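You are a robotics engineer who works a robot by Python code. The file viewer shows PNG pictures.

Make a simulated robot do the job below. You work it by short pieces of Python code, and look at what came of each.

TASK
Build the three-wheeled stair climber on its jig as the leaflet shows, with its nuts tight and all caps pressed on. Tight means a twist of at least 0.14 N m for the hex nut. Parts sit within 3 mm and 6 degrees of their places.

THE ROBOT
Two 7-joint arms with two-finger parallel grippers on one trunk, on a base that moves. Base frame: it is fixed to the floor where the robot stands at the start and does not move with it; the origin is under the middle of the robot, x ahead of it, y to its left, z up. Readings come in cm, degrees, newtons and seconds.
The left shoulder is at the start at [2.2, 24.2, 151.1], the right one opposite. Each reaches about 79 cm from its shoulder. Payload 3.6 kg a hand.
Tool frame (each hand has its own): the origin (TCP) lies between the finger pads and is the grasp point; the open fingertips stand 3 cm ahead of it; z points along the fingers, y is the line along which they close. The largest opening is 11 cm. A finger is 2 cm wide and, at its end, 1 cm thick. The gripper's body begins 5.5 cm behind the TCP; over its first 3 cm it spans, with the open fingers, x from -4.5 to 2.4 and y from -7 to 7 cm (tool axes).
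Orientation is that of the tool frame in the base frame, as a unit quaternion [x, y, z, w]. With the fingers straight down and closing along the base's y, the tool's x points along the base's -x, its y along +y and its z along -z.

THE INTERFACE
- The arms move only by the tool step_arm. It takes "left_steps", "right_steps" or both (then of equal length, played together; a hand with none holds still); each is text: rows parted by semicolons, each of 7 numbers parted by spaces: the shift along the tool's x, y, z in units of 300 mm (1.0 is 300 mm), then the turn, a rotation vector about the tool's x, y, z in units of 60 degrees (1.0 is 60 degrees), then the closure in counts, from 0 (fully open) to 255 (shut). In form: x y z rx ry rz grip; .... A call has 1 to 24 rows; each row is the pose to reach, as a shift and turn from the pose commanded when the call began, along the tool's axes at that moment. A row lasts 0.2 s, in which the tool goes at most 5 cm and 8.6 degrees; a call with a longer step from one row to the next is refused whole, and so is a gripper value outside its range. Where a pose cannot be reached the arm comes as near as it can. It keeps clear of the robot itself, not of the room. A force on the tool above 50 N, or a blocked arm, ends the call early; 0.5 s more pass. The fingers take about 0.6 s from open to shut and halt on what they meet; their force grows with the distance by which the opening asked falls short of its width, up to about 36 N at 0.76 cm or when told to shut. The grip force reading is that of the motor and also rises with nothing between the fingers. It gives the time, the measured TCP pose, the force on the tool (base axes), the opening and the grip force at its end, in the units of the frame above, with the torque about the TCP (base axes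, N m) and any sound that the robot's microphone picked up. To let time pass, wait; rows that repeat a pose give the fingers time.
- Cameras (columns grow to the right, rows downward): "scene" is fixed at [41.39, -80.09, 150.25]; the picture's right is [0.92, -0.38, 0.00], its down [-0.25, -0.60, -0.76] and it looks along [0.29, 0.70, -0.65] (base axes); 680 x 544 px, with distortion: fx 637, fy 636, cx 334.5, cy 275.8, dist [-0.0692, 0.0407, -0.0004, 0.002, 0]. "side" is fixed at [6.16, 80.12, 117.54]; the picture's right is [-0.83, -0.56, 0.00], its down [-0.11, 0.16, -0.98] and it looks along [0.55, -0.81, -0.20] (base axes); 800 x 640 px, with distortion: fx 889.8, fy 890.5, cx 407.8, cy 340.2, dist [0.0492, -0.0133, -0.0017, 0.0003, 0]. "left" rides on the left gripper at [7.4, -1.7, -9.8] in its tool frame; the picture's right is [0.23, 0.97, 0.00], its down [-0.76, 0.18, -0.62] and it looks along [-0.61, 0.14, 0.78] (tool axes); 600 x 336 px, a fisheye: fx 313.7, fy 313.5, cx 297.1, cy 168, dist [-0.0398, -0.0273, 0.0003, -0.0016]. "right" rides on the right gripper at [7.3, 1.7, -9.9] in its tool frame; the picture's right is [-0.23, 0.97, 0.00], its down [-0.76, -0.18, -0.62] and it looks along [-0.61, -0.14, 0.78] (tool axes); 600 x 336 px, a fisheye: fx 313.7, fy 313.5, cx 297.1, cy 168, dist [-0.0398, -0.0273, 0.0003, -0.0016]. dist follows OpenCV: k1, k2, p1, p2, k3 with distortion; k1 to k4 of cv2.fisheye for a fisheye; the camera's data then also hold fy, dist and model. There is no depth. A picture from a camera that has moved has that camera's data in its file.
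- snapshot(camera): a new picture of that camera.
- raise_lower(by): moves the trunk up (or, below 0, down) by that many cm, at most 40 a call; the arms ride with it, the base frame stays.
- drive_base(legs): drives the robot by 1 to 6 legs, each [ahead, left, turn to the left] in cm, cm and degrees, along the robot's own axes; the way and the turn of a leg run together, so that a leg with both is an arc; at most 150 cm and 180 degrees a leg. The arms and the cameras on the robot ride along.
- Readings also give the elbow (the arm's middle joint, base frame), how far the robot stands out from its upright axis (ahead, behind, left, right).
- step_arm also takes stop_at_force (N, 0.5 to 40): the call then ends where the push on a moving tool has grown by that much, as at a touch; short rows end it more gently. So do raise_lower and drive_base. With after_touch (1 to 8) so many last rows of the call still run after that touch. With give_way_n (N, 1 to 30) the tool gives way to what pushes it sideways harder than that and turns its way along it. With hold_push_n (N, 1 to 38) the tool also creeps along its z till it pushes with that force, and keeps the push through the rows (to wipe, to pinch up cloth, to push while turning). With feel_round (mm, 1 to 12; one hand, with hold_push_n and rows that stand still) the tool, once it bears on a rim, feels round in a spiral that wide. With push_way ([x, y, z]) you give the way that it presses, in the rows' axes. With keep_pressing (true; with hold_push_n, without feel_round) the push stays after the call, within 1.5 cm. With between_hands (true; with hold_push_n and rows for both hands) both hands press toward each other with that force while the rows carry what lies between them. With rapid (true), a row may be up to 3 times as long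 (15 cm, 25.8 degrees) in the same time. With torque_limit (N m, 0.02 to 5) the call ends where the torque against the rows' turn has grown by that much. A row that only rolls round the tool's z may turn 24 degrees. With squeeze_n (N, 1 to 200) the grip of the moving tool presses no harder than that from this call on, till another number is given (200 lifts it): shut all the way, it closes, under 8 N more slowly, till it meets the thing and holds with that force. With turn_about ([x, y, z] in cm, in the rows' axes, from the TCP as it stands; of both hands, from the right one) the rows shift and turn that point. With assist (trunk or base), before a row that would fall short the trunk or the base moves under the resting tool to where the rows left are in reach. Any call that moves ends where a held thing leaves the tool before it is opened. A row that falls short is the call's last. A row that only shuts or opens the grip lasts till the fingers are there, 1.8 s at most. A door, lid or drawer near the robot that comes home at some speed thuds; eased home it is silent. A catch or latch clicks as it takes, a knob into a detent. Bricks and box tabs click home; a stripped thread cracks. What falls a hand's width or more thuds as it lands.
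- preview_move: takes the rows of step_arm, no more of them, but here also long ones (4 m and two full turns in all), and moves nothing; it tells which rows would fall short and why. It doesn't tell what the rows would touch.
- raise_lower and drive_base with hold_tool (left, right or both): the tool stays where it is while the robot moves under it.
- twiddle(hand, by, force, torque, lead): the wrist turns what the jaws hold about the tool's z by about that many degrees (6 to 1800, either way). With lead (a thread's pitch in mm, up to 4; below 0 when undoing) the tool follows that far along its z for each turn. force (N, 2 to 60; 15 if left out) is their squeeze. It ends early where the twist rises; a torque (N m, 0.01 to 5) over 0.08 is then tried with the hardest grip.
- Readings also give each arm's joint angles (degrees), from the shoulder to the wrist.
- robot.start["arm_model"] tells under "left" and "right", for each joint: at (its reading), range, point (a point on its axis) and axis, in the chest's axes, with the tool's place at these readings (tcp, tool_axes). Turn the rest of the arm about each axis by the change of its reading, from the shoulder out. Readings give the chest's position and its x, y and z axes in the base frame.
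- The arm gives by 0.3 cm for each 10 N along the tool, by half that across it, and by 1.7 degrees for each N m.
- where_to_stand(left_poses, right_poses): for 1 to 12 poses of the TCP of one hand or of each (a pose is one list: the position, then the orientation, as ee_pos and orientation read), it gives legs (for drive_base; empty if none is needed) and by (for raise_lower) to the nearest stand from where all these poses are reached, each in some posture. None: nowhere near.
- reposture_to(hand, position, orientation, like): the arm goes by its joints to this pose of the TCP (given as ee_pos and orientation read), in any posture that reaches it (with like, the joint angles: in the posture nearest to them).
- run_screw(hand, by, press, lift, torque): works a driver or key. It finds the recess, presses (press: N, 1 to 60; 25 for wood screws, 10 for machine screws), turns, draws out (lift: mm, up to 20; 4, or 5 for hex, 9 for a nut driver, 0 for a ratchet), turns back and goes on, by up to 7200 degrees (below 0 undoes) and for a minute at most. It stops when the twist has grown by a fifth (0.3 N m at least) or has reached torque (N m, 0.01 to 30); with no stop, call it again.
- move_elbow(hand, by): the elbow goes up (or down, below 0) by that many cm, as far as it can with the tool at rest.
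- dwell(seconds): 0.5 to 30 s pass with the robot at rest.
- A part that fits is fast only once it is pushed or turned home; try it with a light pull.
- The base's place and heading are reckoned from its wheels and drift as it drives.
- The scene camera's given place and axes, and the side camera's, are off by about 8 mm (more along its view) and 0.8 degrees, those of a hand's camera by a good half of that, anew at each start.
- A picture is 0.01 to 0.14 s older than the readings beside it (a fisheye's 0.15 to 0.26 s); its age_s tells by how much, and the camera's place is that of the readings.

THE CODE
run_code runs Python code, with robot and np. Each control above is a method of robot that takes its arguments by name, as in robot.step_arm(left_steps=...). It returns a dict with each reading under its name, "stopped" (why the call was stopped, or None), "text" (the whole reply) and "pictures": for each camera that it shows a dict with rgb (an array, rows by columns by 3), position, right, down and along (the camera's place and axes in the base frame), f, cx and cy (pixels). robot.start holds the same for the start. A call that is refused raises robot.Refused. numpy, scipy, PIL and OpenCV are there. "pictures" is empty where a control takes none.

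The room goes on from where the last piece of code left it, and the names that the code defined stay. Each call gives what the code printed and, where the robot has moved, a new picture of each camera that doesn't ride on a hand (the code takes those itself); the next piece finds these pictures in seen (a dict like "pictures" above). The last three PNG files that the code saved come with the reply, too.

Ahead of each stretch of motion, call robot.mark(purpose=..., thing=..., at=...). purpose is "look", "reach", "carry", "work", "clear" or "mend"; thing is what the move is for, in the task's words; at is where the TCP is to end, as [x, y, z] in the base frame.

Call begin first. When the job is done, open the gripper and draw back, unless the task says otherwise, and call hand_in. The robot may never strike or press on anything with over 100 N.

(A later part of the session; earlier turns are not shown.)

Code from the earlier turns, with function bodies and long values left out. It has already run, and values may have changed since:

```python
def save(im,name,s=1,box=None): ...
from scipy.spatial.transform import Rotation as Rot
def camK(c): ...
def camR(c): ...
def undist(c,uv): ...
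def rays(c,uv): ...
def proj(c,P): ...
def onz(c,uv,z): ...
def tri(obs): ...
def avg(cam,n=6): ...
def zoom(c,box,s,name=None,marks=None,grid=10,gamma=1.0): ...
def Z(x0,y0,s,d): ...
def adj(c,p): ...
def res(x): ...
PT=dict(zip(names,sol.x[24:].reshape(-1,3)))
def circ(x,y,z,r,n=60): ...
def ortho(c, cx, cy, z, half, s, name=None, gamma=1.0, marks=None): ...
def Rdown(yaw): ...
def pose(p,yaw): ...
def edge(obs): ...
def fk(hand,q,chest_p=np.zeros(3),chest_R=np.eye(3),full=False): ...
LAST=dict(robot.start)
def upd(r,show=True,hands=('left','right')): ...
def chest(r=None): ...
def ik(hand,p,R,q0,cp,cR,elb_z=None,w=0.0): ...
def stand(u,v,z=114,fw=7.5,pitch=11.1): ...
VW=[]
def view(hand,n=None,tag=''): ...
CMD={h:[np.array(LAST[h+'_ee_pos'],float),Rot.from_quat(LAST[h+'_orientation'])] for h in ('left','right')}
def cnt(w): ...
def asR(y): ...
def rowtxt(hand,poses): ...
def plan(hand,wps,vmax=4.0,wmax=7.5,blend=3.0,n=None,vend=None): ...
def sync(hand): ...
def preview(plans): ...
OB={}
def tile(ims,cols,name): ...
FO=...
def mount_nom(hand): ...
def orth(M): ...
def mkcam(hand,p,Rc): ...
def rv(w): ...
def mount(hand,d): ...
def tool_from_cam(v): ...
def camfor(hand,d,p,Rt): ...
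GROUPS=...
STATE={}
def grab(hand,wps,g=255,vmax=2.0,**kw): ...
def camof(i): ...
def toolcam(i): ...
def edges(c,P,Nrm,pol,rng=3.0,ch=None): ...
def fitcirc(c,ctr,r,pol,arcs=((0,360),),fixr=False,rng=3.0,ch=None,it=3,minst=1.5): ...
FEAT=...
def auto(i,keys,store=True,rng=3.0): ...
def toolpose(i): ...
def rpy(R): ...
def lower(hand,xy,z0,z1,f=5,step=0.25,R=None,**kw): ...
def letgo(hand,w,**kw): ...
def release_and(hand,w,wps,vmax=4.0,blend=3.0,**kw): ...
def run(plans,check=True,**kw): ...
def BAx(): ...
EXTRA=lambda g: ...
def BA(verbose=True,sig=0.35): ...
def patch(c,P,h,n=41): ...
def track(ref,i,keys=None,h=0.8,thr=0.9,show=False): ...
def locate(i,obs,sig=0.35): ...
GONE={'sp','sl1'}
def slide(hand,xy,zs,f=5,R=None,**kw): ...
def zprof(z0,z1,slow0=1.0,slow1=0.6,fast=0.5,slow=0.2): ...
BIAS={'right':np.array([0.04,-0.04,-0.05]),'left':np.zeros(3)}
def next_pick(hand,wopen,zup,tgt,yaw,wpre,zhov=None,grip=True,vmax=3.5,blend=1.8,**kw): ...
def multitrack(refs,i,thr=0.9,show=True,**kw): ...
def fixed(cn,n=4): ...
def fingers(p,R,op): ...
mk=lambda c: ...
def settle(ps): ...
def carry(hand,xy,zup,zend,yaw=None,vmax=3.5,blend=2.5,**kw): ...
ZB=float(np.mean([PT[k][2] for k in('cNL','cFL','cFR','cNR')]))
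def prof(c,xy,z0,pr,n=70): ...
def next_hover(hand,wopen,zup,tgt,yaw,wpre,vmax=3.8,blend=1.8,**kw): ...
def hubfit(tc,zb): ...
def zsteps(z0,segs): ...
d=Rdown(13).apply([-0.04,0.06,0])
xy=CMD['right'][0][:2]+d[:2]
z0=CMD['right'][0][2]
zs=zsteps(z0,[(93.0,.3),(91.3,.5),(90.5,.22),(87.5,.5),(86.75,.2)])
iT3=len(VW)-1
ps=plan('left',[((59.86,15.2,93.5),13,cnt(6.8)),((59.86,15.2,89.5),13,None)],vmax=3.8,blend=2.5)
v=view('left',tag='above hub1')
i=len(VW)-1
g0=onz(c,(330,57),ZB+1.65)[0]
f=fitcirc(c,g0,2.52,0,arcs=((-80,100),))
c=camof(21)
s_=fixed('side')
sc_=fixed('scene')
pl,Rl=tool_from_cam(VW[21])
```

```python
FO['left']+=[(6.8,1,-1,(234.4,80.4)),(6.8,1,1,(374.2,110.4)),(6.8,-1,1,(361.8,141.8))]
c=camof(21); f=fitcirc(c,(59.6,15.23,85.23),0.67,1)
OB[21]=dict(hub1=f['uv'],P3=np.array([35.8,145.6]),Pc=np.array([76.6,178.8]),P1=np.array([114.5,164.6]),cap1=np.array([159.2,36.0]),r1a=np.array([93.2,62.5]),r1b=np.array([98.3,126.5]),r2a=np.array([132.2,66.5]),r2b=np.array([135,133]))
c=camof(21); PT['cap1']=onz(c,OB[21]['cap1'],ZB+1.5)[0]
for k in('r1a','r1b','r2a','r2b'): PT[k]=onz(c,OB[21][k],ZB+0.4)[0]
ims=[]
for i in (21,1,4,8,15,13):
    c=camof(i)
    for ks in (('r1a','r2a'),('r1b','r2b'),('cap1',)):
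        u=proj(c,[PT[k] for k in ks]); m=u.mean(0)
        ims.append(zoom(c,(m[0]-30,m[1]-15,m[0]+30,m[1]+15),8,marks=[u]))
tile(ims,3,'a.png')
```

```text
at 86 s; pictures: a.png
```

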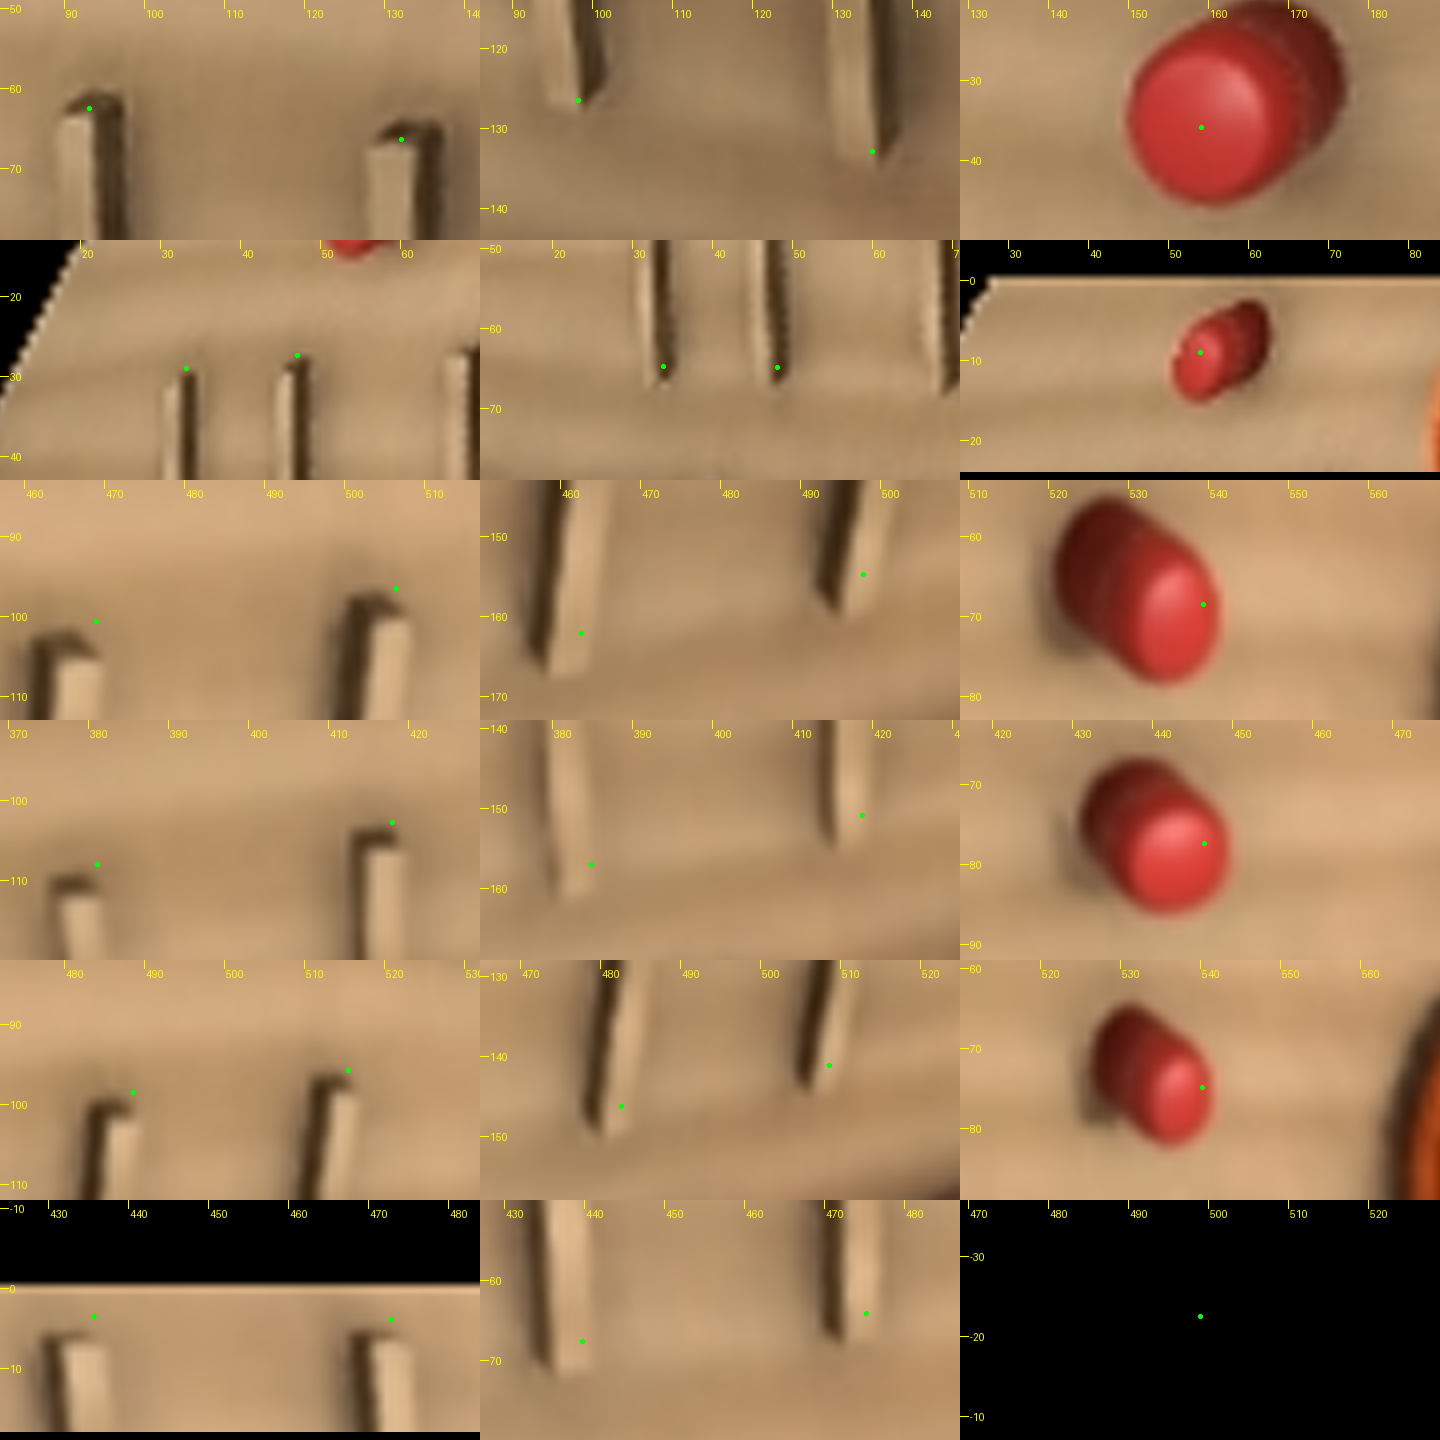

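```python
A_=lambda *a:np.array(a,float)
for i,(a,b,c_,d,cp_) in {21:((91.6,63.3),(131.0,67.2),(96.6,127.4),(133,134),(159.2,36.0)),1:((31.5,31.3),(45.8,29.5),(32.2,67.3),(46,67),(53.8,10.5)),4:((467,105.3),(506,100.4),(461,167.5),(496.7,159.7),(535.7,70.8)),8:((379.3,112),(417.2,105.9),(382.4,161.3),(417.3,155),(443,79.4)),15:((487.3,101.7),(515,98.3),(481.7,149.7),(507.5,144.5),(536.3,76.3)),13:((434.8,7),(473,6.4),(438.5,71),(474.4,67.7),None)}.items():
    OB[i].update(r1a=A_(*a),r2a=A_(*b),r1b=A_(*c_),r2b=A_(*d))
    if cp_: OB[i]['cap1']=A_(*cp_)
GROUPS.append(('r1a','r1b','r2a','r2b'))
BA()
for i in (1,21): print(i,STATE[('v',i)])
p,R=toolpose(21); print(p,rpy(R),'hub1',PT['hub1'],R.T@(PT['hub1']-p),'cap1',PT['cap1'],PT['r1a'])
c=camof(21); print({k:np.round(proj(c,PT[k])[0]-OB[21][k],1).tolist() for k in OB[21]})
```

```text
mL [-0.287 -0.188 -0.667 -0.003 -0.344 -0.264] +- [0.053 0.035 0.085 0.104 0.161 0.085]
mR [-0.118  0.153 -0.032  0.193 -0.467 -0.333] +- [0.044 0.022 0.084 0.055 0.085 0.067]
fin [0.979 3.004 0.095] +- [0.01  0.049 0.021]
scene 0.63/2.8 | side 0.86/3.1 | right 0.78/2.4 | left 0.95/2.0 | 0 0.86/2.5 | 2 0.68/1.7 | 1 0.61/1.6 | 3 0.82/1.7 | 4 1.27/4.1 | 6 0.78/2.0 | 8 0.88/2.7 | 9 0.94/3.2 | 11 0.60/1.5 | 13 0.77/1.5 | 14 0.22/0.3 | 15 0.83/2.0 | 18 0.70/1.8 | 21 0.43/1.0 | fleft 1.00/2.1 | fright 0.70/1.2 | geo 0.47/1.2 | 
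1 [ 0.059 -0.014 -0.01   0.03   0.036  0.04 ]
21 [ 0.132 -0.043  0.101 -0.042 -0.021  0.018]
[60.009 15.267 89.455] [-0.044 -0.124 13.194] hub1 [59.823 15.229 85.185] [0.199 0.009 4.27 ] cap1 [60.684  6.105 82.588] [64.581  0.949 81.932]
{'hub1': [-0.1, 0.1], 'P3': [-0.1, -0.2], 'Pc': [-0.0, 0.1], 'P1': [0.3, -0.2], 'cap1': [0.0, -0.2], 'r1a': [-0.2, 0.2], 'r1b': [-0.0, 0.2], 'r2a': [-0.0, -0.1], 'r2b': [0.0, 0.1]}
at 86 s; pictures: none, as the robot has not moved
```

```python
BIAS['left']=np.array([0.12,0.05,-0.04])
def pick_here(hand,i,P,ztcp,wmid=None,yaw=None,squeeze=20,mid=1.6):
    p,R=toolpose(i); c=CMD[hand][0]; xy=c[:2]+(np.asarray(P)[:2]-p[:2]); z=ztcp-(p[2]-c[2])
    return grab(hand,[((xy[0],xy[1],min(z+mid,c[2])),yaw,None if wmid is None else cnt(wmid)),((xy[0],xy[1],z),yaw,None)],squeeze_n=squeeze)
r=pick_here('left',21,PT['hub1'],85.8,6.3)
v=view('left',tag='hub1 gripped'); i=len(VW)-1; GONE.add('hub1')
p,R=locate(i,track(21,i,thr=0.88)); zb=p[2]-ZB; print('zb',zb)
tc=toolcam(i); f1,f2=hubfit(tc,zb); zoom(tc,(200,20,400,210),4,'a.png',marks=[f1['E'],f2['E']])
assert 4.6<LAST['left_opening']<5.3
off=np.array([f1['p'][0],f1['p'][1],zb])
xy=(PT['At']-Rdown(13).apply(off)-BIAS['left'])[:2]
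robot.mark(purpose='carry',thing='orange hub (near left)',at=[xy[0],xy[1],87.1])
r=carry('left',xy,95.0,88.84+zb+0.5)
v=view('left',tag='hub1 near A'); i=len(VW)-1
c=camof(i); zoom(v,(0,0,600,336),2.5,'c.png',grid=20,marks=[proj(c,PT[k]) for k in ('Ct','Bt','spT','peg1','peg2','peg3','cap1','r1a','r1b','r2a','r2b','P1','P3','nut3','sp1','sp2','sp3','hub2')])
f1,f2=hubfit(toolcam(i),zb)
```

```text
t 88.3 stopped: None
  left [59.97, 15.22, 85.78] rpy [-0.21  0.14 12.97] F [0.2, -0.7, -0.2] T [0.02, 0.01, 0.0] open 4.88 gf 17.9 elb [37.55, 32.8, 99.13] q [55.9, 48.4, -51.9, 118.2, 113.0, -130.7, 104.5]
   ["left joints allow a turn about the tool's z of: [290.0, -70.0]"]
   meas-cmd [ 0.296  0.058 -0.065]
view 22 left hub1 gripped [52.98 11.82 95.58] [59.97 15.22 85.78]
view 22 n 6 rms 0.61 tool [59.798 15.218 85.78 ] [-0.073  0.14  13.062] tool-cmd [ 0.124  0.056 -0.065]
zb 4.405531095102077
hub hole [-0.113 -0.     0.546] 0.6850342212959155 flange [-0.084 -0.021  3.506] 0.2898129003444615
t 91.6 stopped: None
  left [59.1, -6.39, 93.84] rpy [-0.21  0.14 12.97] F [0.7, 0.5, -0.6] T [0.02, 0.01, -0.01] open 4.88 gf 17.3 elb [53.14, 21.08, 105.97] q [85.0, 17.8, -76.2, 117.4, 128.5, -131.8, 144.7]
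   ["left joints allow a turn about the tool's z of: [340.0, -100.0]"]
   meas-cmd [0.043 0.067 0.094]
view 23 left hub1 near A [ 52.3   -9.7  103.62] [59.1  -6.39 93.84]
hub hole [-0.162 -0.024  0.546] 0.7256419480570516 flange [-0.091 -0.035  3.506] 0.17527390350636504
at 92 s; pictures: scene, side, a.png, c.png
```

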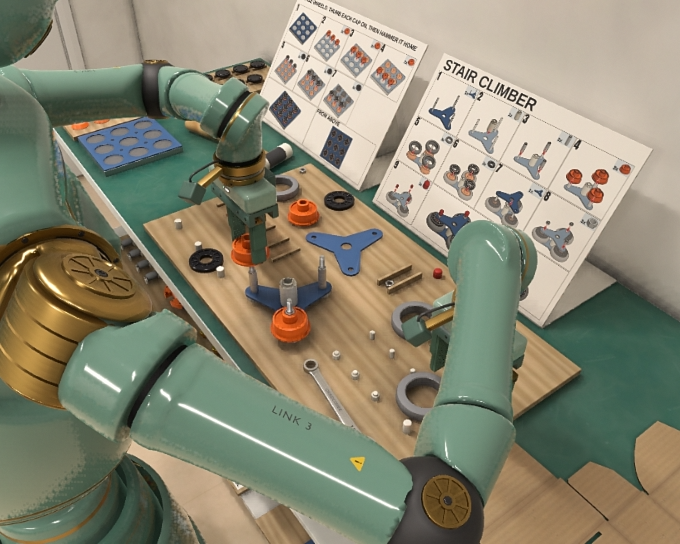

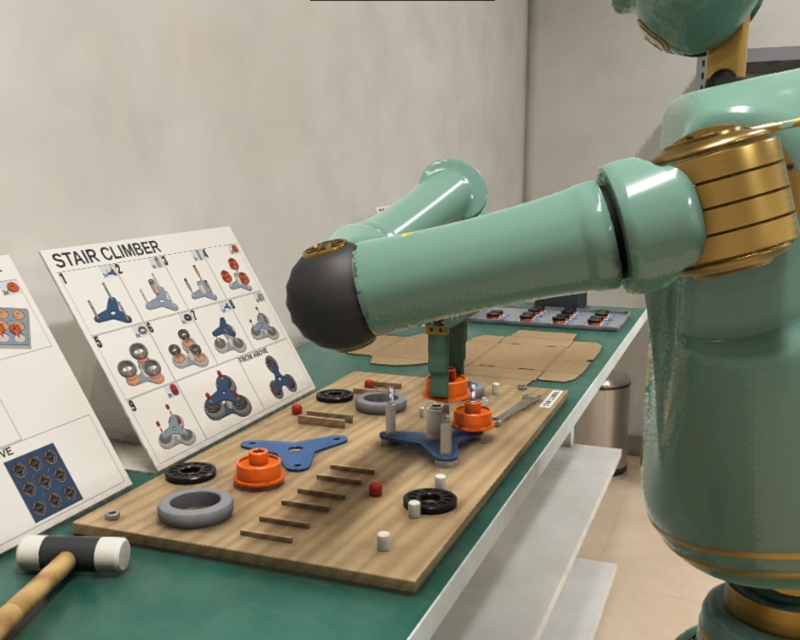

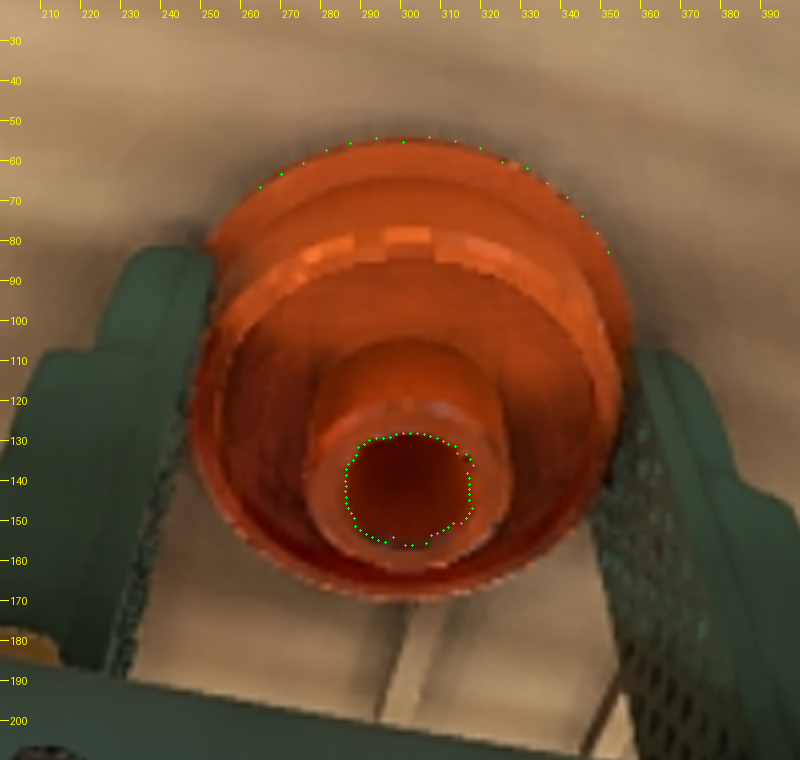

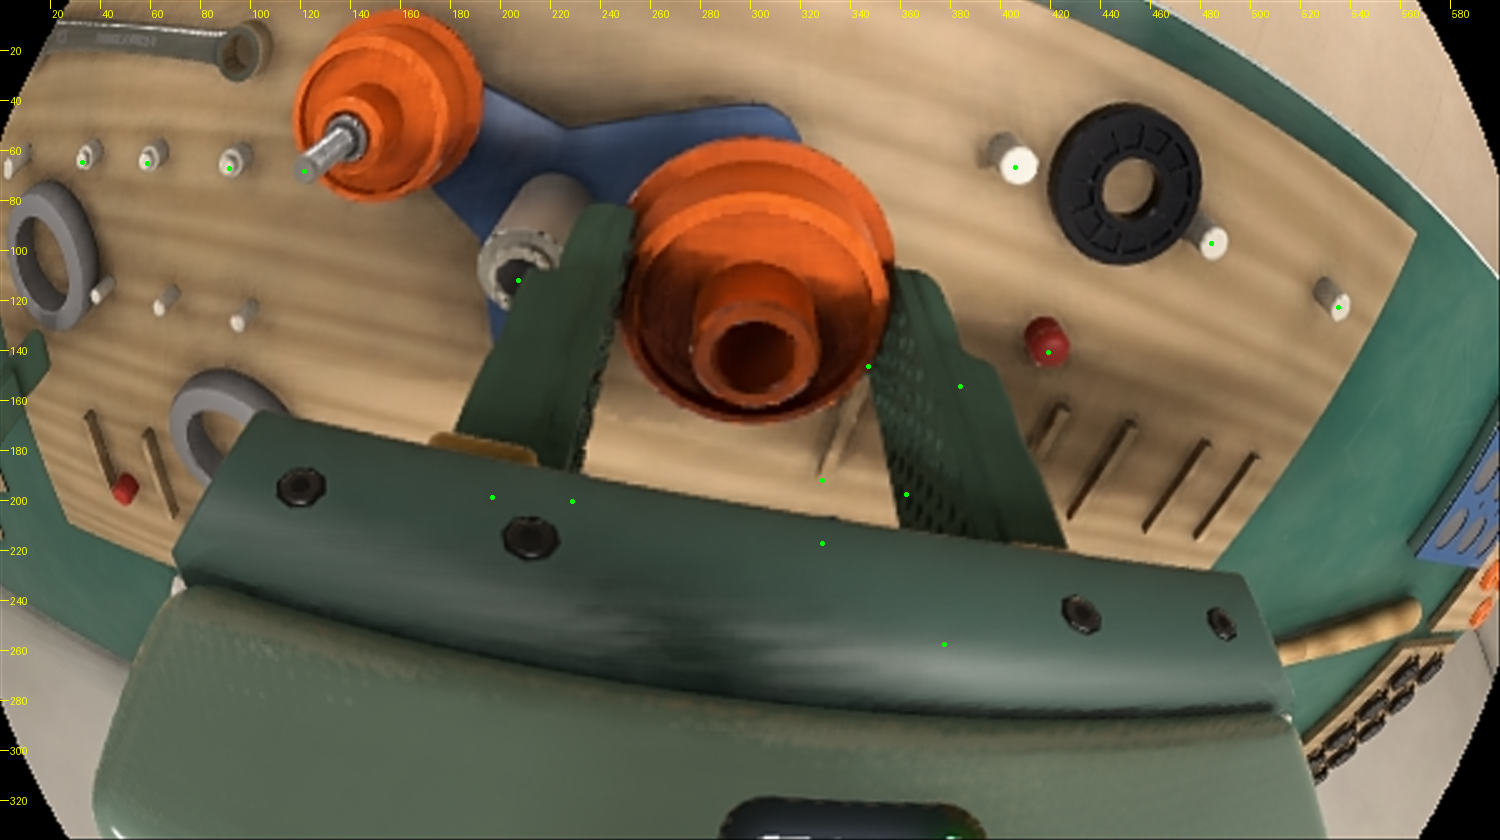

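```python
i=23
OB[i]=Z(0,0,2.5,dict(peg3=(1018,165),peg2=(1213,243),peg1=(1340,307),Ct=(307,170),sp1=(229,167),sp2=(148,161),sp3=(82,160),cap1=(1050,349)))
locate(i,OB[i]); ims=auto(i,['peg1','peg2','peg3'],rng=2)
BA()
c=camof(i)
for k,rr in (('Ct',.3),('sp1',.33),('sp2',.33),('sp3',.33),('cap1',.6),('spT',.63)):
    u=proj(c,PT[k])[0]; ims.append(zoom(c,(u[0]-15,u[1]-15,u[0]+15,u[1]+15),10,marks=[proj(c,circ(*PT[k],rr,30))]))
p,R=toolpose(i); print(p,rpy(R),'At in tool',R.T@(PT['At']-p),STATE[('v',i)])
tc=toolcam(i); f1,f2=hubfit(tc,zb)
f3=fitcirc(tc,(-.1,0,zb-2.65),2.5,0,arcs=((150,215),),fixr=True); print('drum far',f3['p'])
ims.append(zoom(tc,(240,45,365,175),2.3,marks=[f1['E'],f2['E'],f3['E']]))
tile(ims,5,'a.png')
```

```text
view 23 n 8 rms 0.98 tool [59.182 -6.406 93.736] [-0.118  0.138 12.953] tool-cmd [ 0.125  0.051 -0.009]
peg1 d [-0.018  0.137] r 0.601 res 0.20 n 60 [536.28  123.009]
peg2 d [-0.01   0.066] r 0.606 res 0.12 n 60 [485.684  97.373]
peg3 d [-0.029  0.027] r 0.606 res 0.11 n 60 [407.621  66.166]
mL [-0.259 -0.194 -0.656 -0.021 -0.457 -0.265] +- [0.048 0.03  0.083 0.086 0.135 0.072]
mR [-0.113  0.156 -0.047  0.196 -0.452 -0.332] +- [0.043 0.021 0.082 0.054 0.084 0.061]
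fin [0.98  3.004 0.098] +- [0.01  0.049 0.021]
scene 0.63/2.8 | side 0.84/2.9 | right 0.78/2.4 | left 0.95/2.0 | 0 0.85/2.4 | 2 0.67/1.7 | 1 0.66/1.5 | 3 0.78/1.7 | 4 1.32/4.3 | 6 0.73/1.9 | 8 0.92/2.8 | 9 0.96/3.2 | 11 0.59/1.4 | 13 0.81/1.7 | 14 0.22/0.3 | 15 0.80/2.1 | 18 0.70/1.8 | 21 0.40/1.0 | 22 0.51/1.0 | 23 0.81/2.1 | fleft 1.02/2.2 | fright 0.72/1.3 | geo 0.50/1.2 | 
[59.168 -6.417 93.724] [-0.144  0.154 12.958] At in tool [-0.126  0.029  4.909] [ 0.054 -0.041 -0.025  0.016 -0.051  0.03 ]
hub hole [-0.157 -0.027  0.546] 0.7239162944882104 flange [-0.091 -0.037  3.506] 0.18499734628704734
drum far [-0.111 -0.013  1.756]
at 92 s; pictures: a.png
```

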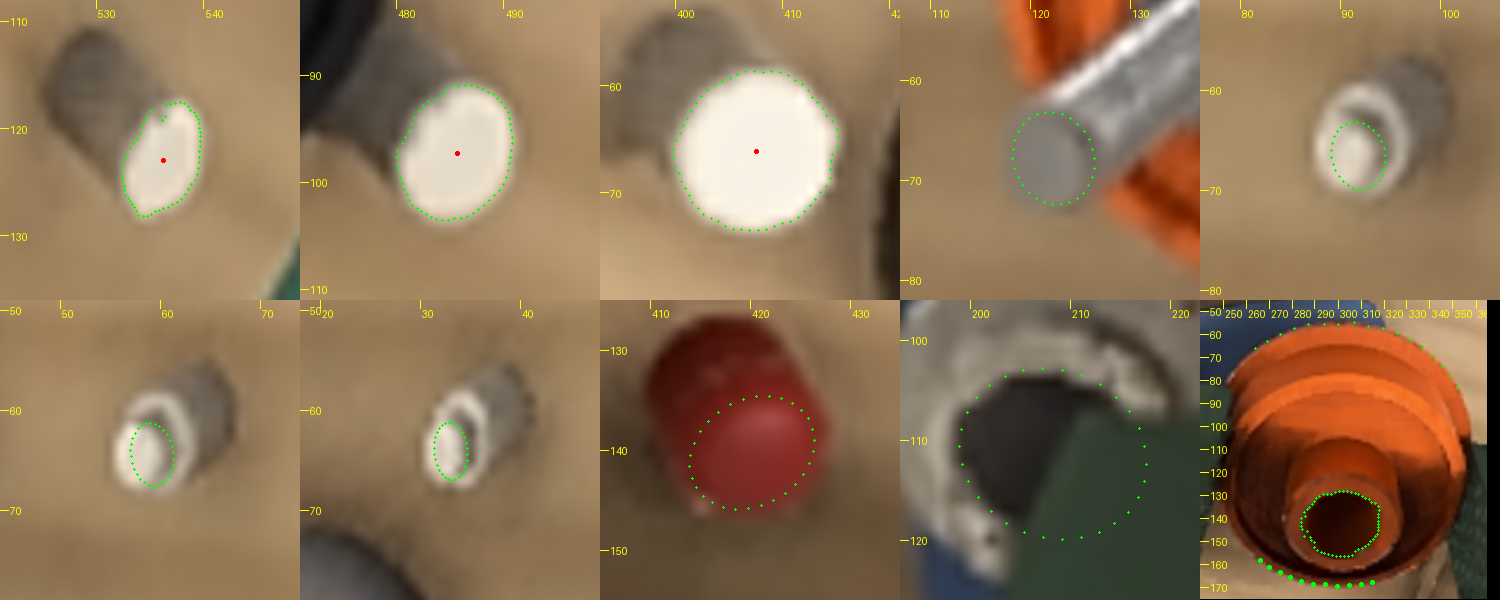

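```python
d=Rdown(13).apply([-0.015,0.05,0]); xy=CMD['left'][0][:2]+d[:2]; z0=CMD['left'][0][2]
r=slide('left',xy,zsteps(z0,[(93.0,.3),(91.4,.5),(90.6,.22),(87.6,.5),(86.85,.2)]),f=6)
v=view('left',tag='hub1 down'); zoom(v,(180,20,420,220),3,'a.png')
```

```text
t 96.1 stopped: None
  left [59.15, -6.35, 87.0] rpy [-0.21  0.14 12.97] F [-1.6, 0.6, 3.4] T [0.06, 0.07, -0.02] open 4.88 gf 17.1 elb [50.62, 20.61, 99.83] q [72.6, 17.9, -76.2, 115.6, 115.6, -132.3, 139.9]
   ["left joints allow a turn about the tool's z of: [330.0, -40.0]"]
   meas-cmd [0.089 0.055 0.15 ]
view 24 left hub1 down [52.24 -9.69 96.95] [59.15 -6.35 87.  ]
at 96 s; pictures: scene, side, a.png
```

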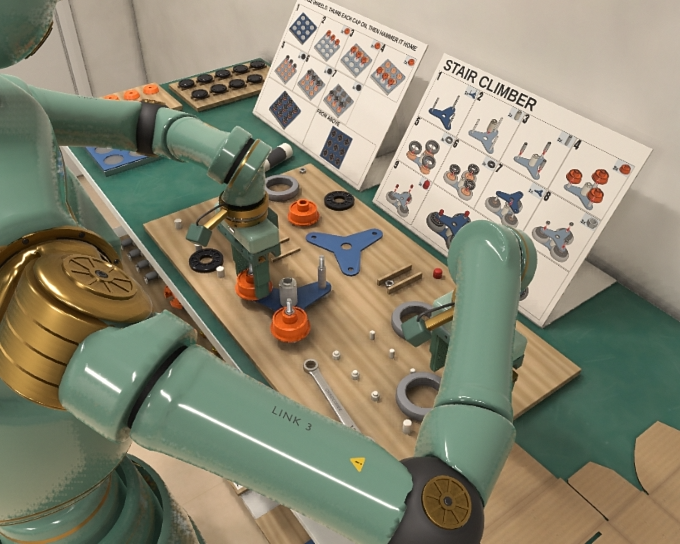

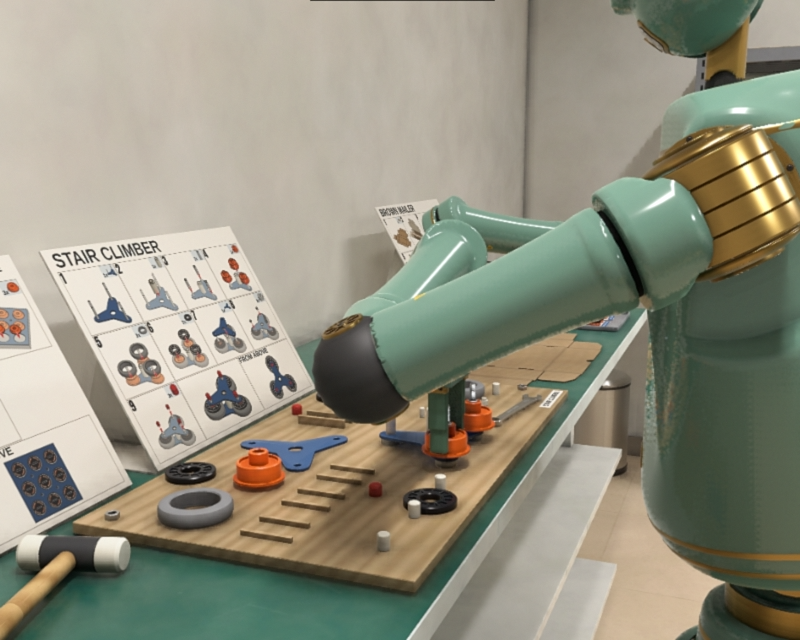

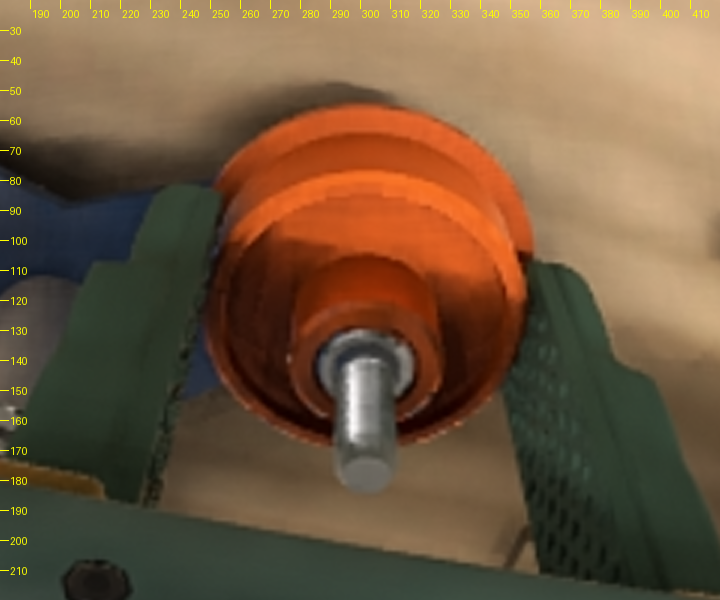

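```python
robot.mark(purpose='reach',thing='orange hub (far left)',at=[73.7,10.4,85.8])
r=next_hover('left',6.0,93.6,(*PT['hub2'][:2],89.4),13,6.8)
v=view('left',tag='above hub2'); i=len(VW)-1
c=camof(i); f=fitcirc(c,PT['hub2'],0.67,1,rng=4); print(f['p'],f['r'],f['res'],tool_from_cam(v)[0],PT['hub2'])
zoom(v,(0,0,600,336),2.5,'b.png',grid=20,marks=[f['E']]+[proj(c,PT[k]) for k in('P1','P2','P3','Pc','Bt','nut1','nut2','r1b','r2b','tyre1','disc2','cap2','cFL')])
```

```text
t 100.5 stopped: None
  left [73.63, 10.51, 89.39] rpy [ 0.    0.   12.86] F [0.3, -0.1, 1.0] T [0.0, -0.01, 0.01] open 6.8 gf 0.2 elb [49.17, 24.3, 101.15] q [72.4, 24.7, -54.9, 85.4, 113.3, -137.8, 100.2]
   ["left joints allow a turn about the tool's z of: [280.0, -80.0]"]
   meas-cmd [ 0.091  0.164 -0.05 ]
view 25 left above hub2 [66.74  7.36 99.24] [73.63 10.51 89.39]
[73.714 10.559 85.205] 0.6830059274861991 0.30058820191357466 [73.586 10.729 89.407] [73.659 10.396 85.205]
at 100 s; pictures: scene, side, b.png
```

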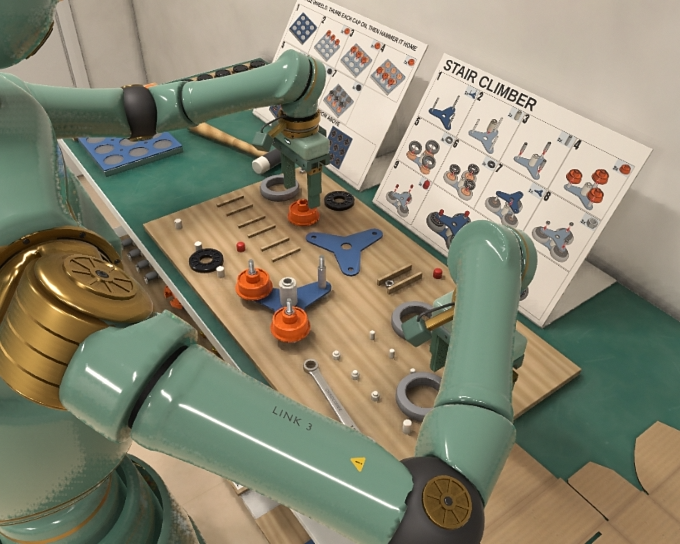

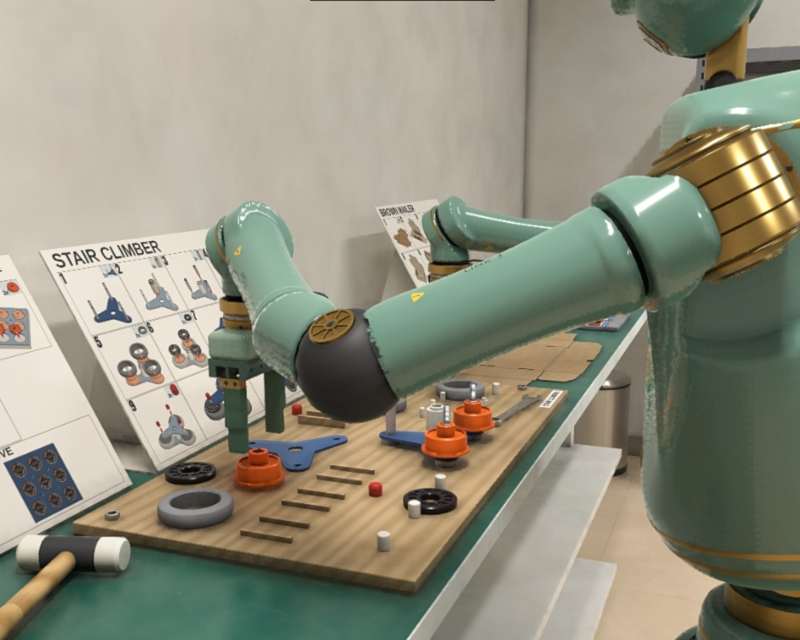

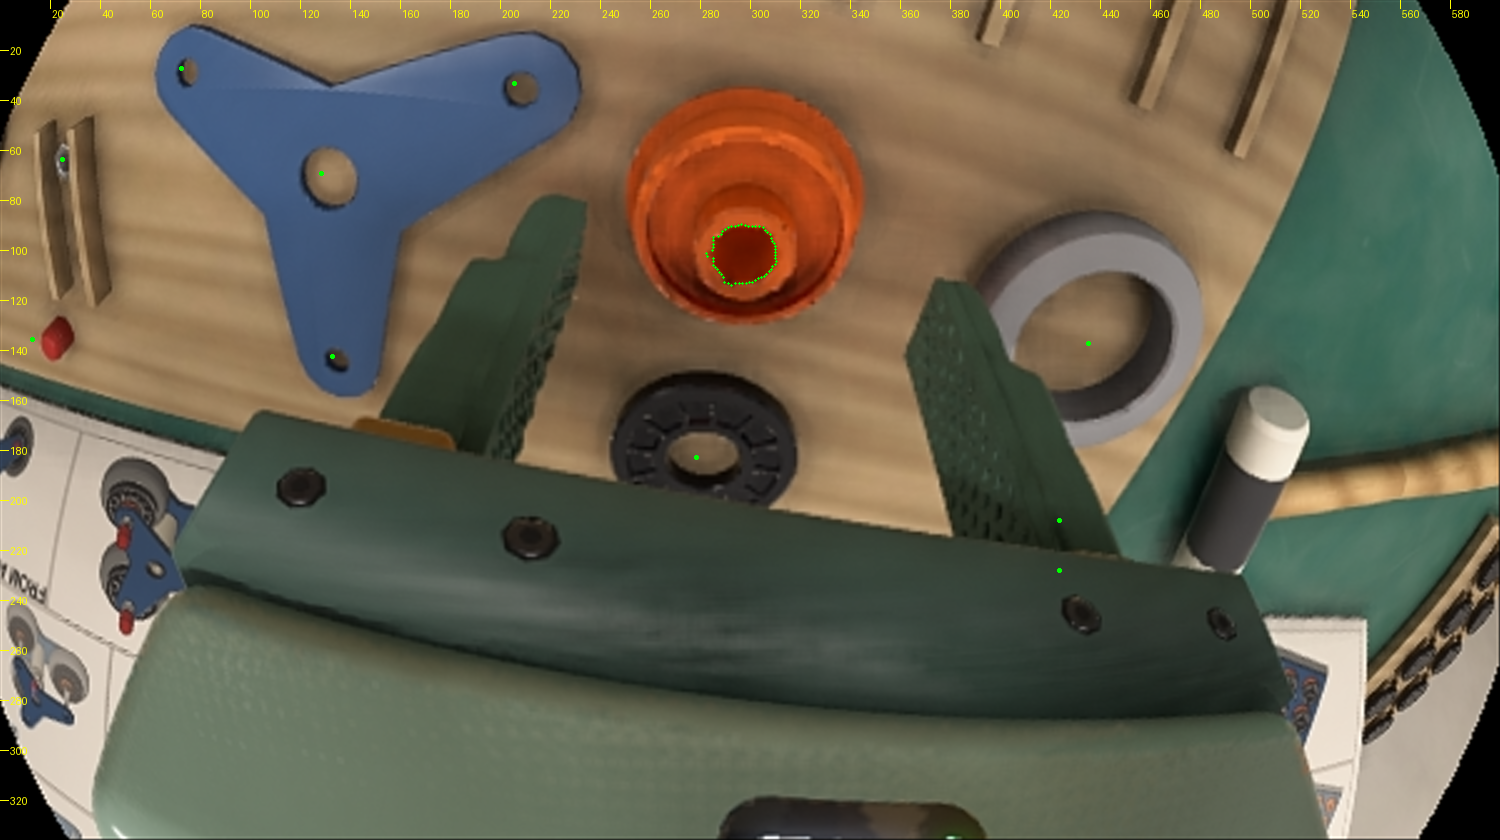

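```python
i=25
OB[i]=Z(0,0,2.5,dict(P1=(521,89),P3=(187,72),Pc=(330,178),P2=(337,360))); OB[i]['hub2']=f['uv']
locate(i,OB[i]); c=camof(i)
for k in('P1','P2','P3','Pc'):
    g=fitcirc(c,PT[k],FEAT[k][0],1,ch=[-1,0,1.3],rng=2.5); print(k,g['p']-PT[k],g['r'],g['res']); OB[i][k]=g['uv']
BA(False); p,R=toolpose(i); print(p,'hub2 in tool',R.T@(PT['hub2']-p))
c=camof(i); g=fitcirc(c,(*PT['tyre1'][:2],ZB+1.65),2.53,0,arcs=((-30,170),),rng=5); print('tyre1',g['p'],g['r'],g['res']); PT['tyre1']=g['p']
g=fitcirc(c,(*PT['disc2'][:2],ZB+.35),2.87,0,arcs=((100,290),),rng=4); print('disc2',g['p'],g['r'],g['res'])
r=pick_here('left',i,PT['hub2'],85.8,6.3)
v=view('left',tag='hub2 gripped'); i=len(VW)-1; GONE.add('hub2')
p,R=locate(i,track(25,i,thr=0.88)); zb=p[2]-ZB; print('zb',zb)
def hubfit(tc,zb):
    f1=fitcirc(tc,(0,0,zb-3.86),0.67,1); f2=fitcirc(tc,(0,0,zb-0.9),2.9,0,arcs=((-50,50),),fixr=True,rng=4); f3=fitcirc(tc,(f2['p'][0],0,zb-2.65),2.5,0,arcs=((150,215),),fixr=True)
    print('hub hole',f1['p'],f1['r'],'flange',f2['p'],f2['res'],'drum',f3['p'],f3['res']); return f1,f2,f3
tc=toolcam(i); f1,f2,f3=hubfit(tc,zb); zoom(tc,(200,20,400,210),3,'a.png',marks=[f1['E'],f2['E'],f3['E']])
assert 4.6<LAST['left_opening']<5.3
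off=np.array([np.median([f1['p'][0],f2['p'][0],f3['p'][0]]),-0.015,zb])
xy=(PT['Bt']-Rdown(13).apply(off)-BIAS['left'])[:2]
robot.mark(purpose='carry',thing='orange hub (far left)',at=[xy[0],xy[1],87.1])
r=carry('left',xy,95.0,88.84+zb+0.5)
v=view('left',tag='hub2 near B'); i=len(VW)-1
p,R=locate(i,multitrack([25,26,21,23],i,thr=0.88)); print('Bt in tool',R.T@(PT['Bt']-p),off)
c=camof(i); zoom(v,(0,0,600,336),2.5,'c.png',grid=20,marks=list(OB[i].values())+[(proj(c,PT[k]),(255,0,0)) for k in ('r1a','r1b','r2a','r2b','P1','P2','P3','Pc','nut1','nut2','nut3','sp1','sp2','sp3')])
```

```text
view 25 n 5 rms 0.94 tool [73.495 10.541 89.481] [ 0.021  0.028 12.915] tool-cmd [-0.043  0.195  0.041]
P1 [ 0.009 -0.003  0.   ] 0.4483447661709472 0.10893427055639343
P2 [ 0.053 -0.031  0.   ] 0.4348684344263558 0.11320216258780372
P3 [0.005 0.013 0.   ] 0.4360393742809346 0.12778583788275233
Pc [-0.013  0.014  0.   ] 0.9347496358055469 0.16716229421930884
[73.524 10.562 89.436] hub2 in tool [-0.106 -0.191  4.244]
tyre1 [72.593 20.947 83.024] 2.482406692552492 0.18968616138126843
disc2 [81.632 12.982 81.724] 2.8328361326010043 0.13983383685737305
t 103.0 stopped: None
  left [73.74, 10.2, 85.95] rpy [-0.13 -0.1  12.86] F [-0.4, -1.3, 0.3] T [-0.01, 0.01, -0.01] open 4.91 gf 17.0 elb [48.42, 23.31, 98.57] q [66.8, 22.4, -51.9, 83.4, 105.0, -134.8, 95.2]
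   ["left joints allow a turn about the tool's z of: [270.0, -80.0]"]
   meas-cmd [0.057 0.016 0.146]
view 26 left hub2 gripped [66.94  6.76 95.61] [73.74 10.2  85.95]
view 26 n 3 rms 0.85 tool [73.773 10.258 85.803] [-0.163  0.039 12.892] tool-cmd [ 0.09   0.074 -0.001]
zb 4.429472705076677
hub hole [-0.056 -0.002  0.569] 0.7590924947251576 flange [ 0.009 -0.028  3.529] 0.28138322777291025 drum [-0.012 -0.079  1.779] 0.3051380452602164
t 105.7 stopped: None
  left [69.46, -9.6, 93.88] rpy [-0.11  0.01 12.86] F [-0.6, 0.0, 0.0] T [-0.02, -0.01, 0.01] open 4.91 gf 17.4 elb [55.43, 14.61, 105.52] q [84.3, 5.1, -71.0, 89.0, 122.7, -135.1, 128.8]
   ["left joints allow a turn about the tool's z of: [310.0, -100.0]"]
   meas-cmd [ 0.081 -0.034  0.111]
view 27 left hub2 near B [ 62.67 -12.87 103.59] [69.46 -9.6  93.88]
P1(-0.11,-0.02|0.70) P3(0.18,0.60|0.23) Pc(0.05,-0.53|0.64) P2(0.13,-0.49|-0.08)
P1(-0.14,-0.05|0.68) P3(0.58,0.22|0.26) Pc(0.08,-0.52|0.65)
P3(0.50,-0.12|0.28) Pc(0.13,-0.49|0.68) P1(-0.28,-0.11|0.59) cap1(0.14,-0.31|0.45) r1a(-0.06,-0.01|0.24) r1b(-0.48,-0.12|0.11) r2a(-0.03,-0.02|0.33) r2b(-0.48,-0.14|0.12)
peg2(0.00,-0.13|0.96) peg1(-0.05,-0.16|0.95) cap1(0.03,-0.22|0.90)
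view 27 n 3 rms 0.94 tool [69.508 -9.435 93.775] [-0.039  0.057 12.883] tool-cmd [0.129 0.132 0.005]
Bt in tool [ 0.01  -0.089  4.969] [-0.012 -0.015  4.429]
at 106 s; pictures: scene, side, a.png, c.png
```

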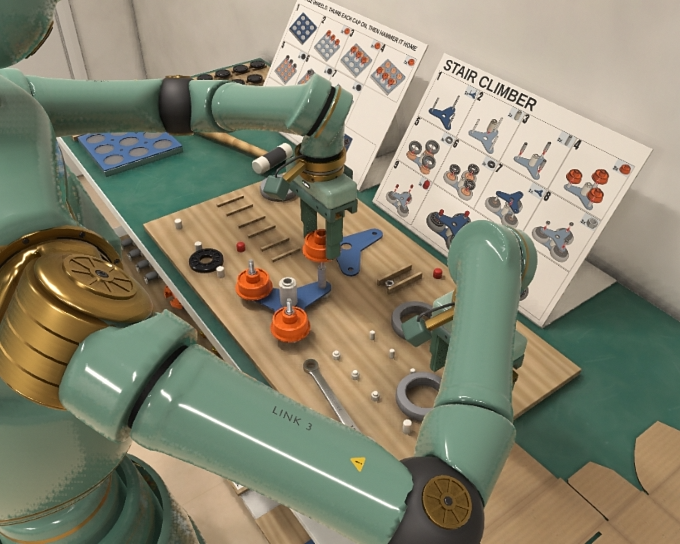

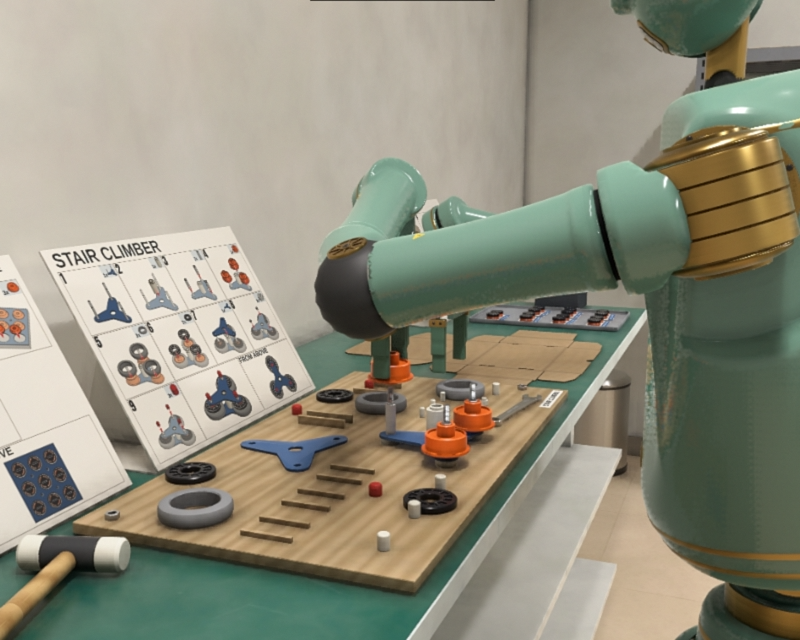

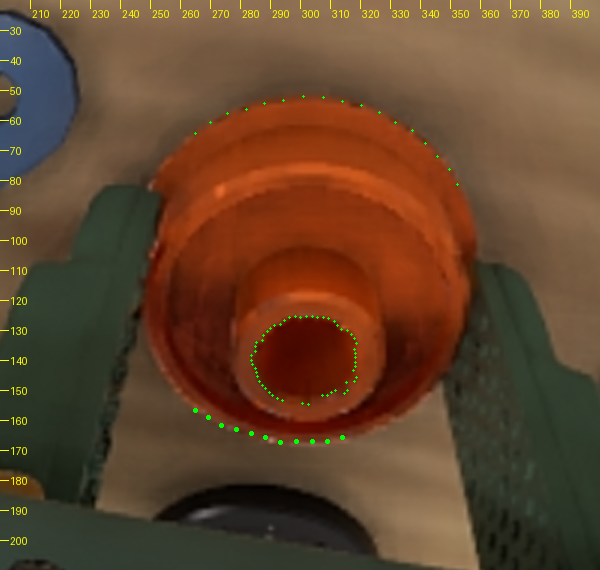

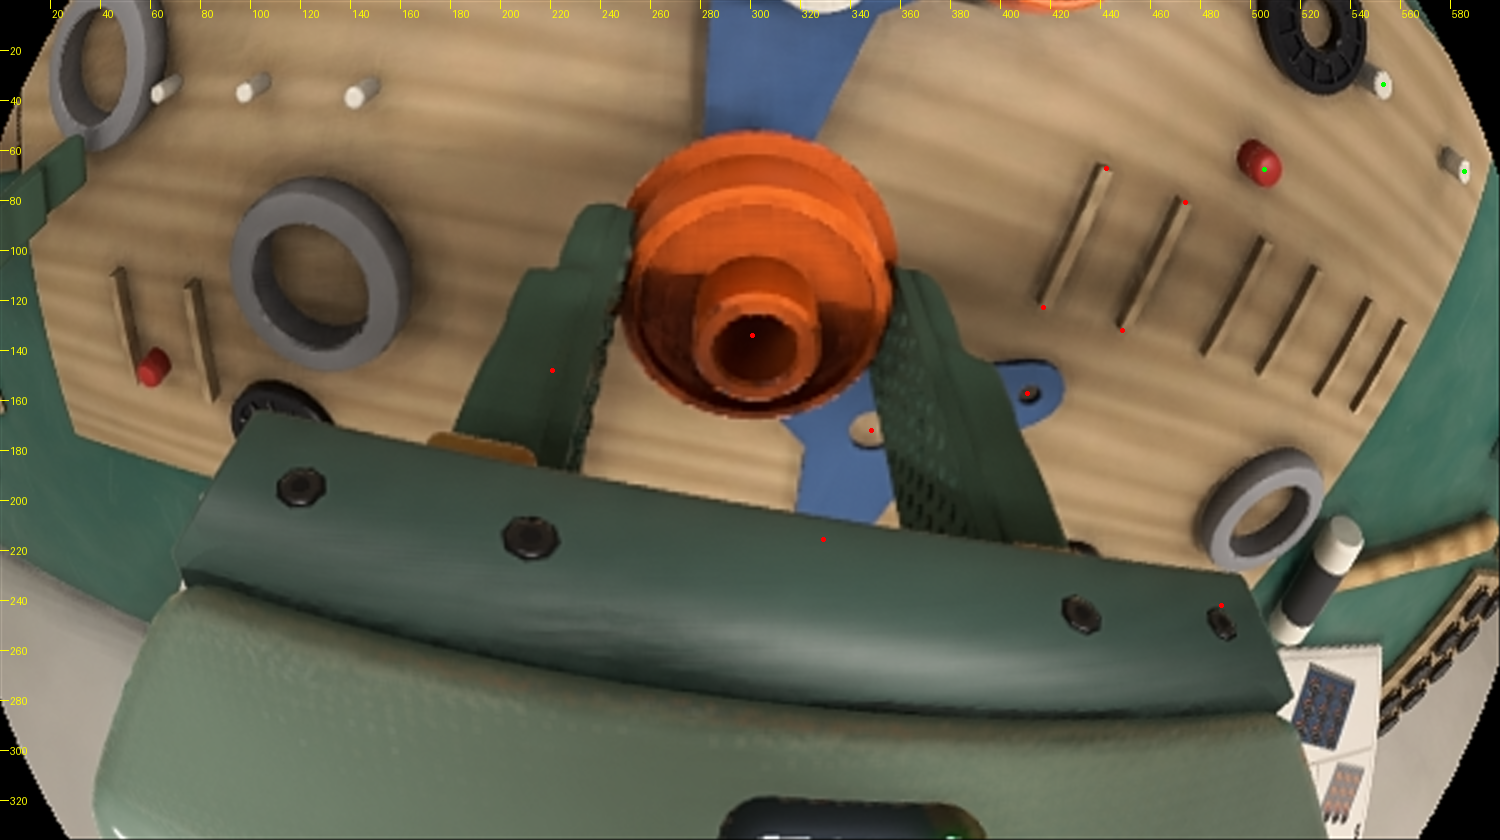

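```python
man={27:(2.5,dict(q1=(354,98),q2=(244,93),q3=(158,95))),23:(2.5,dict(q1=(237,324),q2=(159,308),q3=(96,296))),15:(2.5,dict(q1=(497,452),q2=(404,466),qs=(217,382))),11:(2.5,dict(q1=(952,242),qs=(173,167))),20:(2,dict(q3=(864,94),q2=(994,87),q1=(1089,89))),6:(2.5,dict(qs=(146,178))),4:(2.5,dict(qs=(65,426)))}
obs={}
for i,(s,d) in man.items():
    for k,uv in Z(0,0,s,d).items(): obs.setdefault(k,[]).append((i,uv))
for k,l in obs.items():
    PT[k],e=tri([(camof(i),uv) for i,uv in l]); FEAT[k]=(0.57 if k=='qs' else 0.38,-1)
    for i,uv in l:
        c=camof(i); g=fitcirc(c,onz(c,uv,PT[k][2])[0],FEAT[k][0],-1,rng=2); OB.setdefault(i,{})[k]=g['uv']
    print(k,PT[k],e)
GROUPS.append(('q1','q2','q3'))
c=camof(27); g=fitcirc(c,PT['P1'],0.44,1,ch=[-1,0,1.3],rng=2.5); OB[27]['P1']=g['uv']
ims=auto(27,['peg1','peg2'],rng=2); OB[27]['cap1']=A_(506.5,68.3)
BA()
p,R=toolpose(27); print(p,rpy(R),'Bt in tool',R.T@(PT['Bt']-p),STATE[('v',27)])
f1,f2,f3=hubfit(toolcam(27),zb)
c=camof(27); zoom(c,(250,0,360,80),8,'a.png',marks=[proj(c,circ(*PT['O'],1.3)),proj(c,circ(*PT['Bb'],0.62))])
```

```text
q1 [ 72.235 -22.432  83.642] [array([-15.1,  -3.9]), array([-10.5,  -0.4]), array([31.5, -3.8]), array([-12.5,   1.2]), array([ 1.8, -3.9])]
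q2 [ 73.323 -26.855  83.416] [array([-13.3,  -2.9]), array([-9.1, -0.6]), array([26.1, -2.8]), array([-3.7, -4.6])]
q3 [ 74.697 -30.294  82.533] [array([-1.1, -0.3]), array([0.9, 0.4]), array([-0.2, -0.5])]
qs [ 69.798 -38.223  82.989] [array([ 0.2, -0.2]), array([0.2, 0.3]), array([-0.1,  0.2]), array([-0.3, -0.1])]
peg1 d [-0.031  0.011] r 0.576 res 0.22 n 60 [585.719  68.527]
peg2 d [0.004 0.026] r 0.586 res 0.18 n 60 [553.237  33.917]
mL [-0.26  -0.171 -0.702  0.067 -0.392 -0.238] +- [0.046 0.029 0.082 0.084 0.122 0.068]
mR [-0.118  0.15  -0.061  0.182 -0.429 -0.335] +- [0.042 0.021 0.082 0.053 0.081 0.059]
fin [0.98  2.994 0.101] +- [0.01  0.05  0.021]
scene 0.60/2.4 | side 0.82/2.6 | right 0.77/2.4 | left 0.97/2.1 | 0 0.82/2.3 | 2 0.66/1.8 | 1 0.68/1.6 | 3 0.79/1.7 | 4 1.33/4.3 | 6 0.67/1.6 | 8 1.00/3.0 | 9 1.06/3.4 | 11 0.59/1.7 | 13 0.77/1.8 | 14 0.21/0.3 | 15 25.14/118.8 | 18 0.81/2.2 | 21 0.35/1.0 | 22 0.46/1.0 | 23 0.93/2.4 | 25 0.40/0.7 | 26 0.63/1.3 | 27 0.51/1.0 | 20 0.27/0.6 | fleft 1.03/2.2 | fright 0.69/1.2 | geo 0.45/1.0 | 
[69.479 -9.604 93.955] [-0.153  0.102 12.779] Bt in tool [-0.053  0.064  5.133] [-0.025 -0.074  0.216 -0.085  0.013 -0.138]
hub hole [ 0.002 -0.005  0.569] 0.7009881431318553 flange [ 0.024 -0.009  3.529] 0.2056448369159072 drum [-0.003 -0.008  1.779] 0.1667060634314169
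at 106 s; pictures: a.png
```

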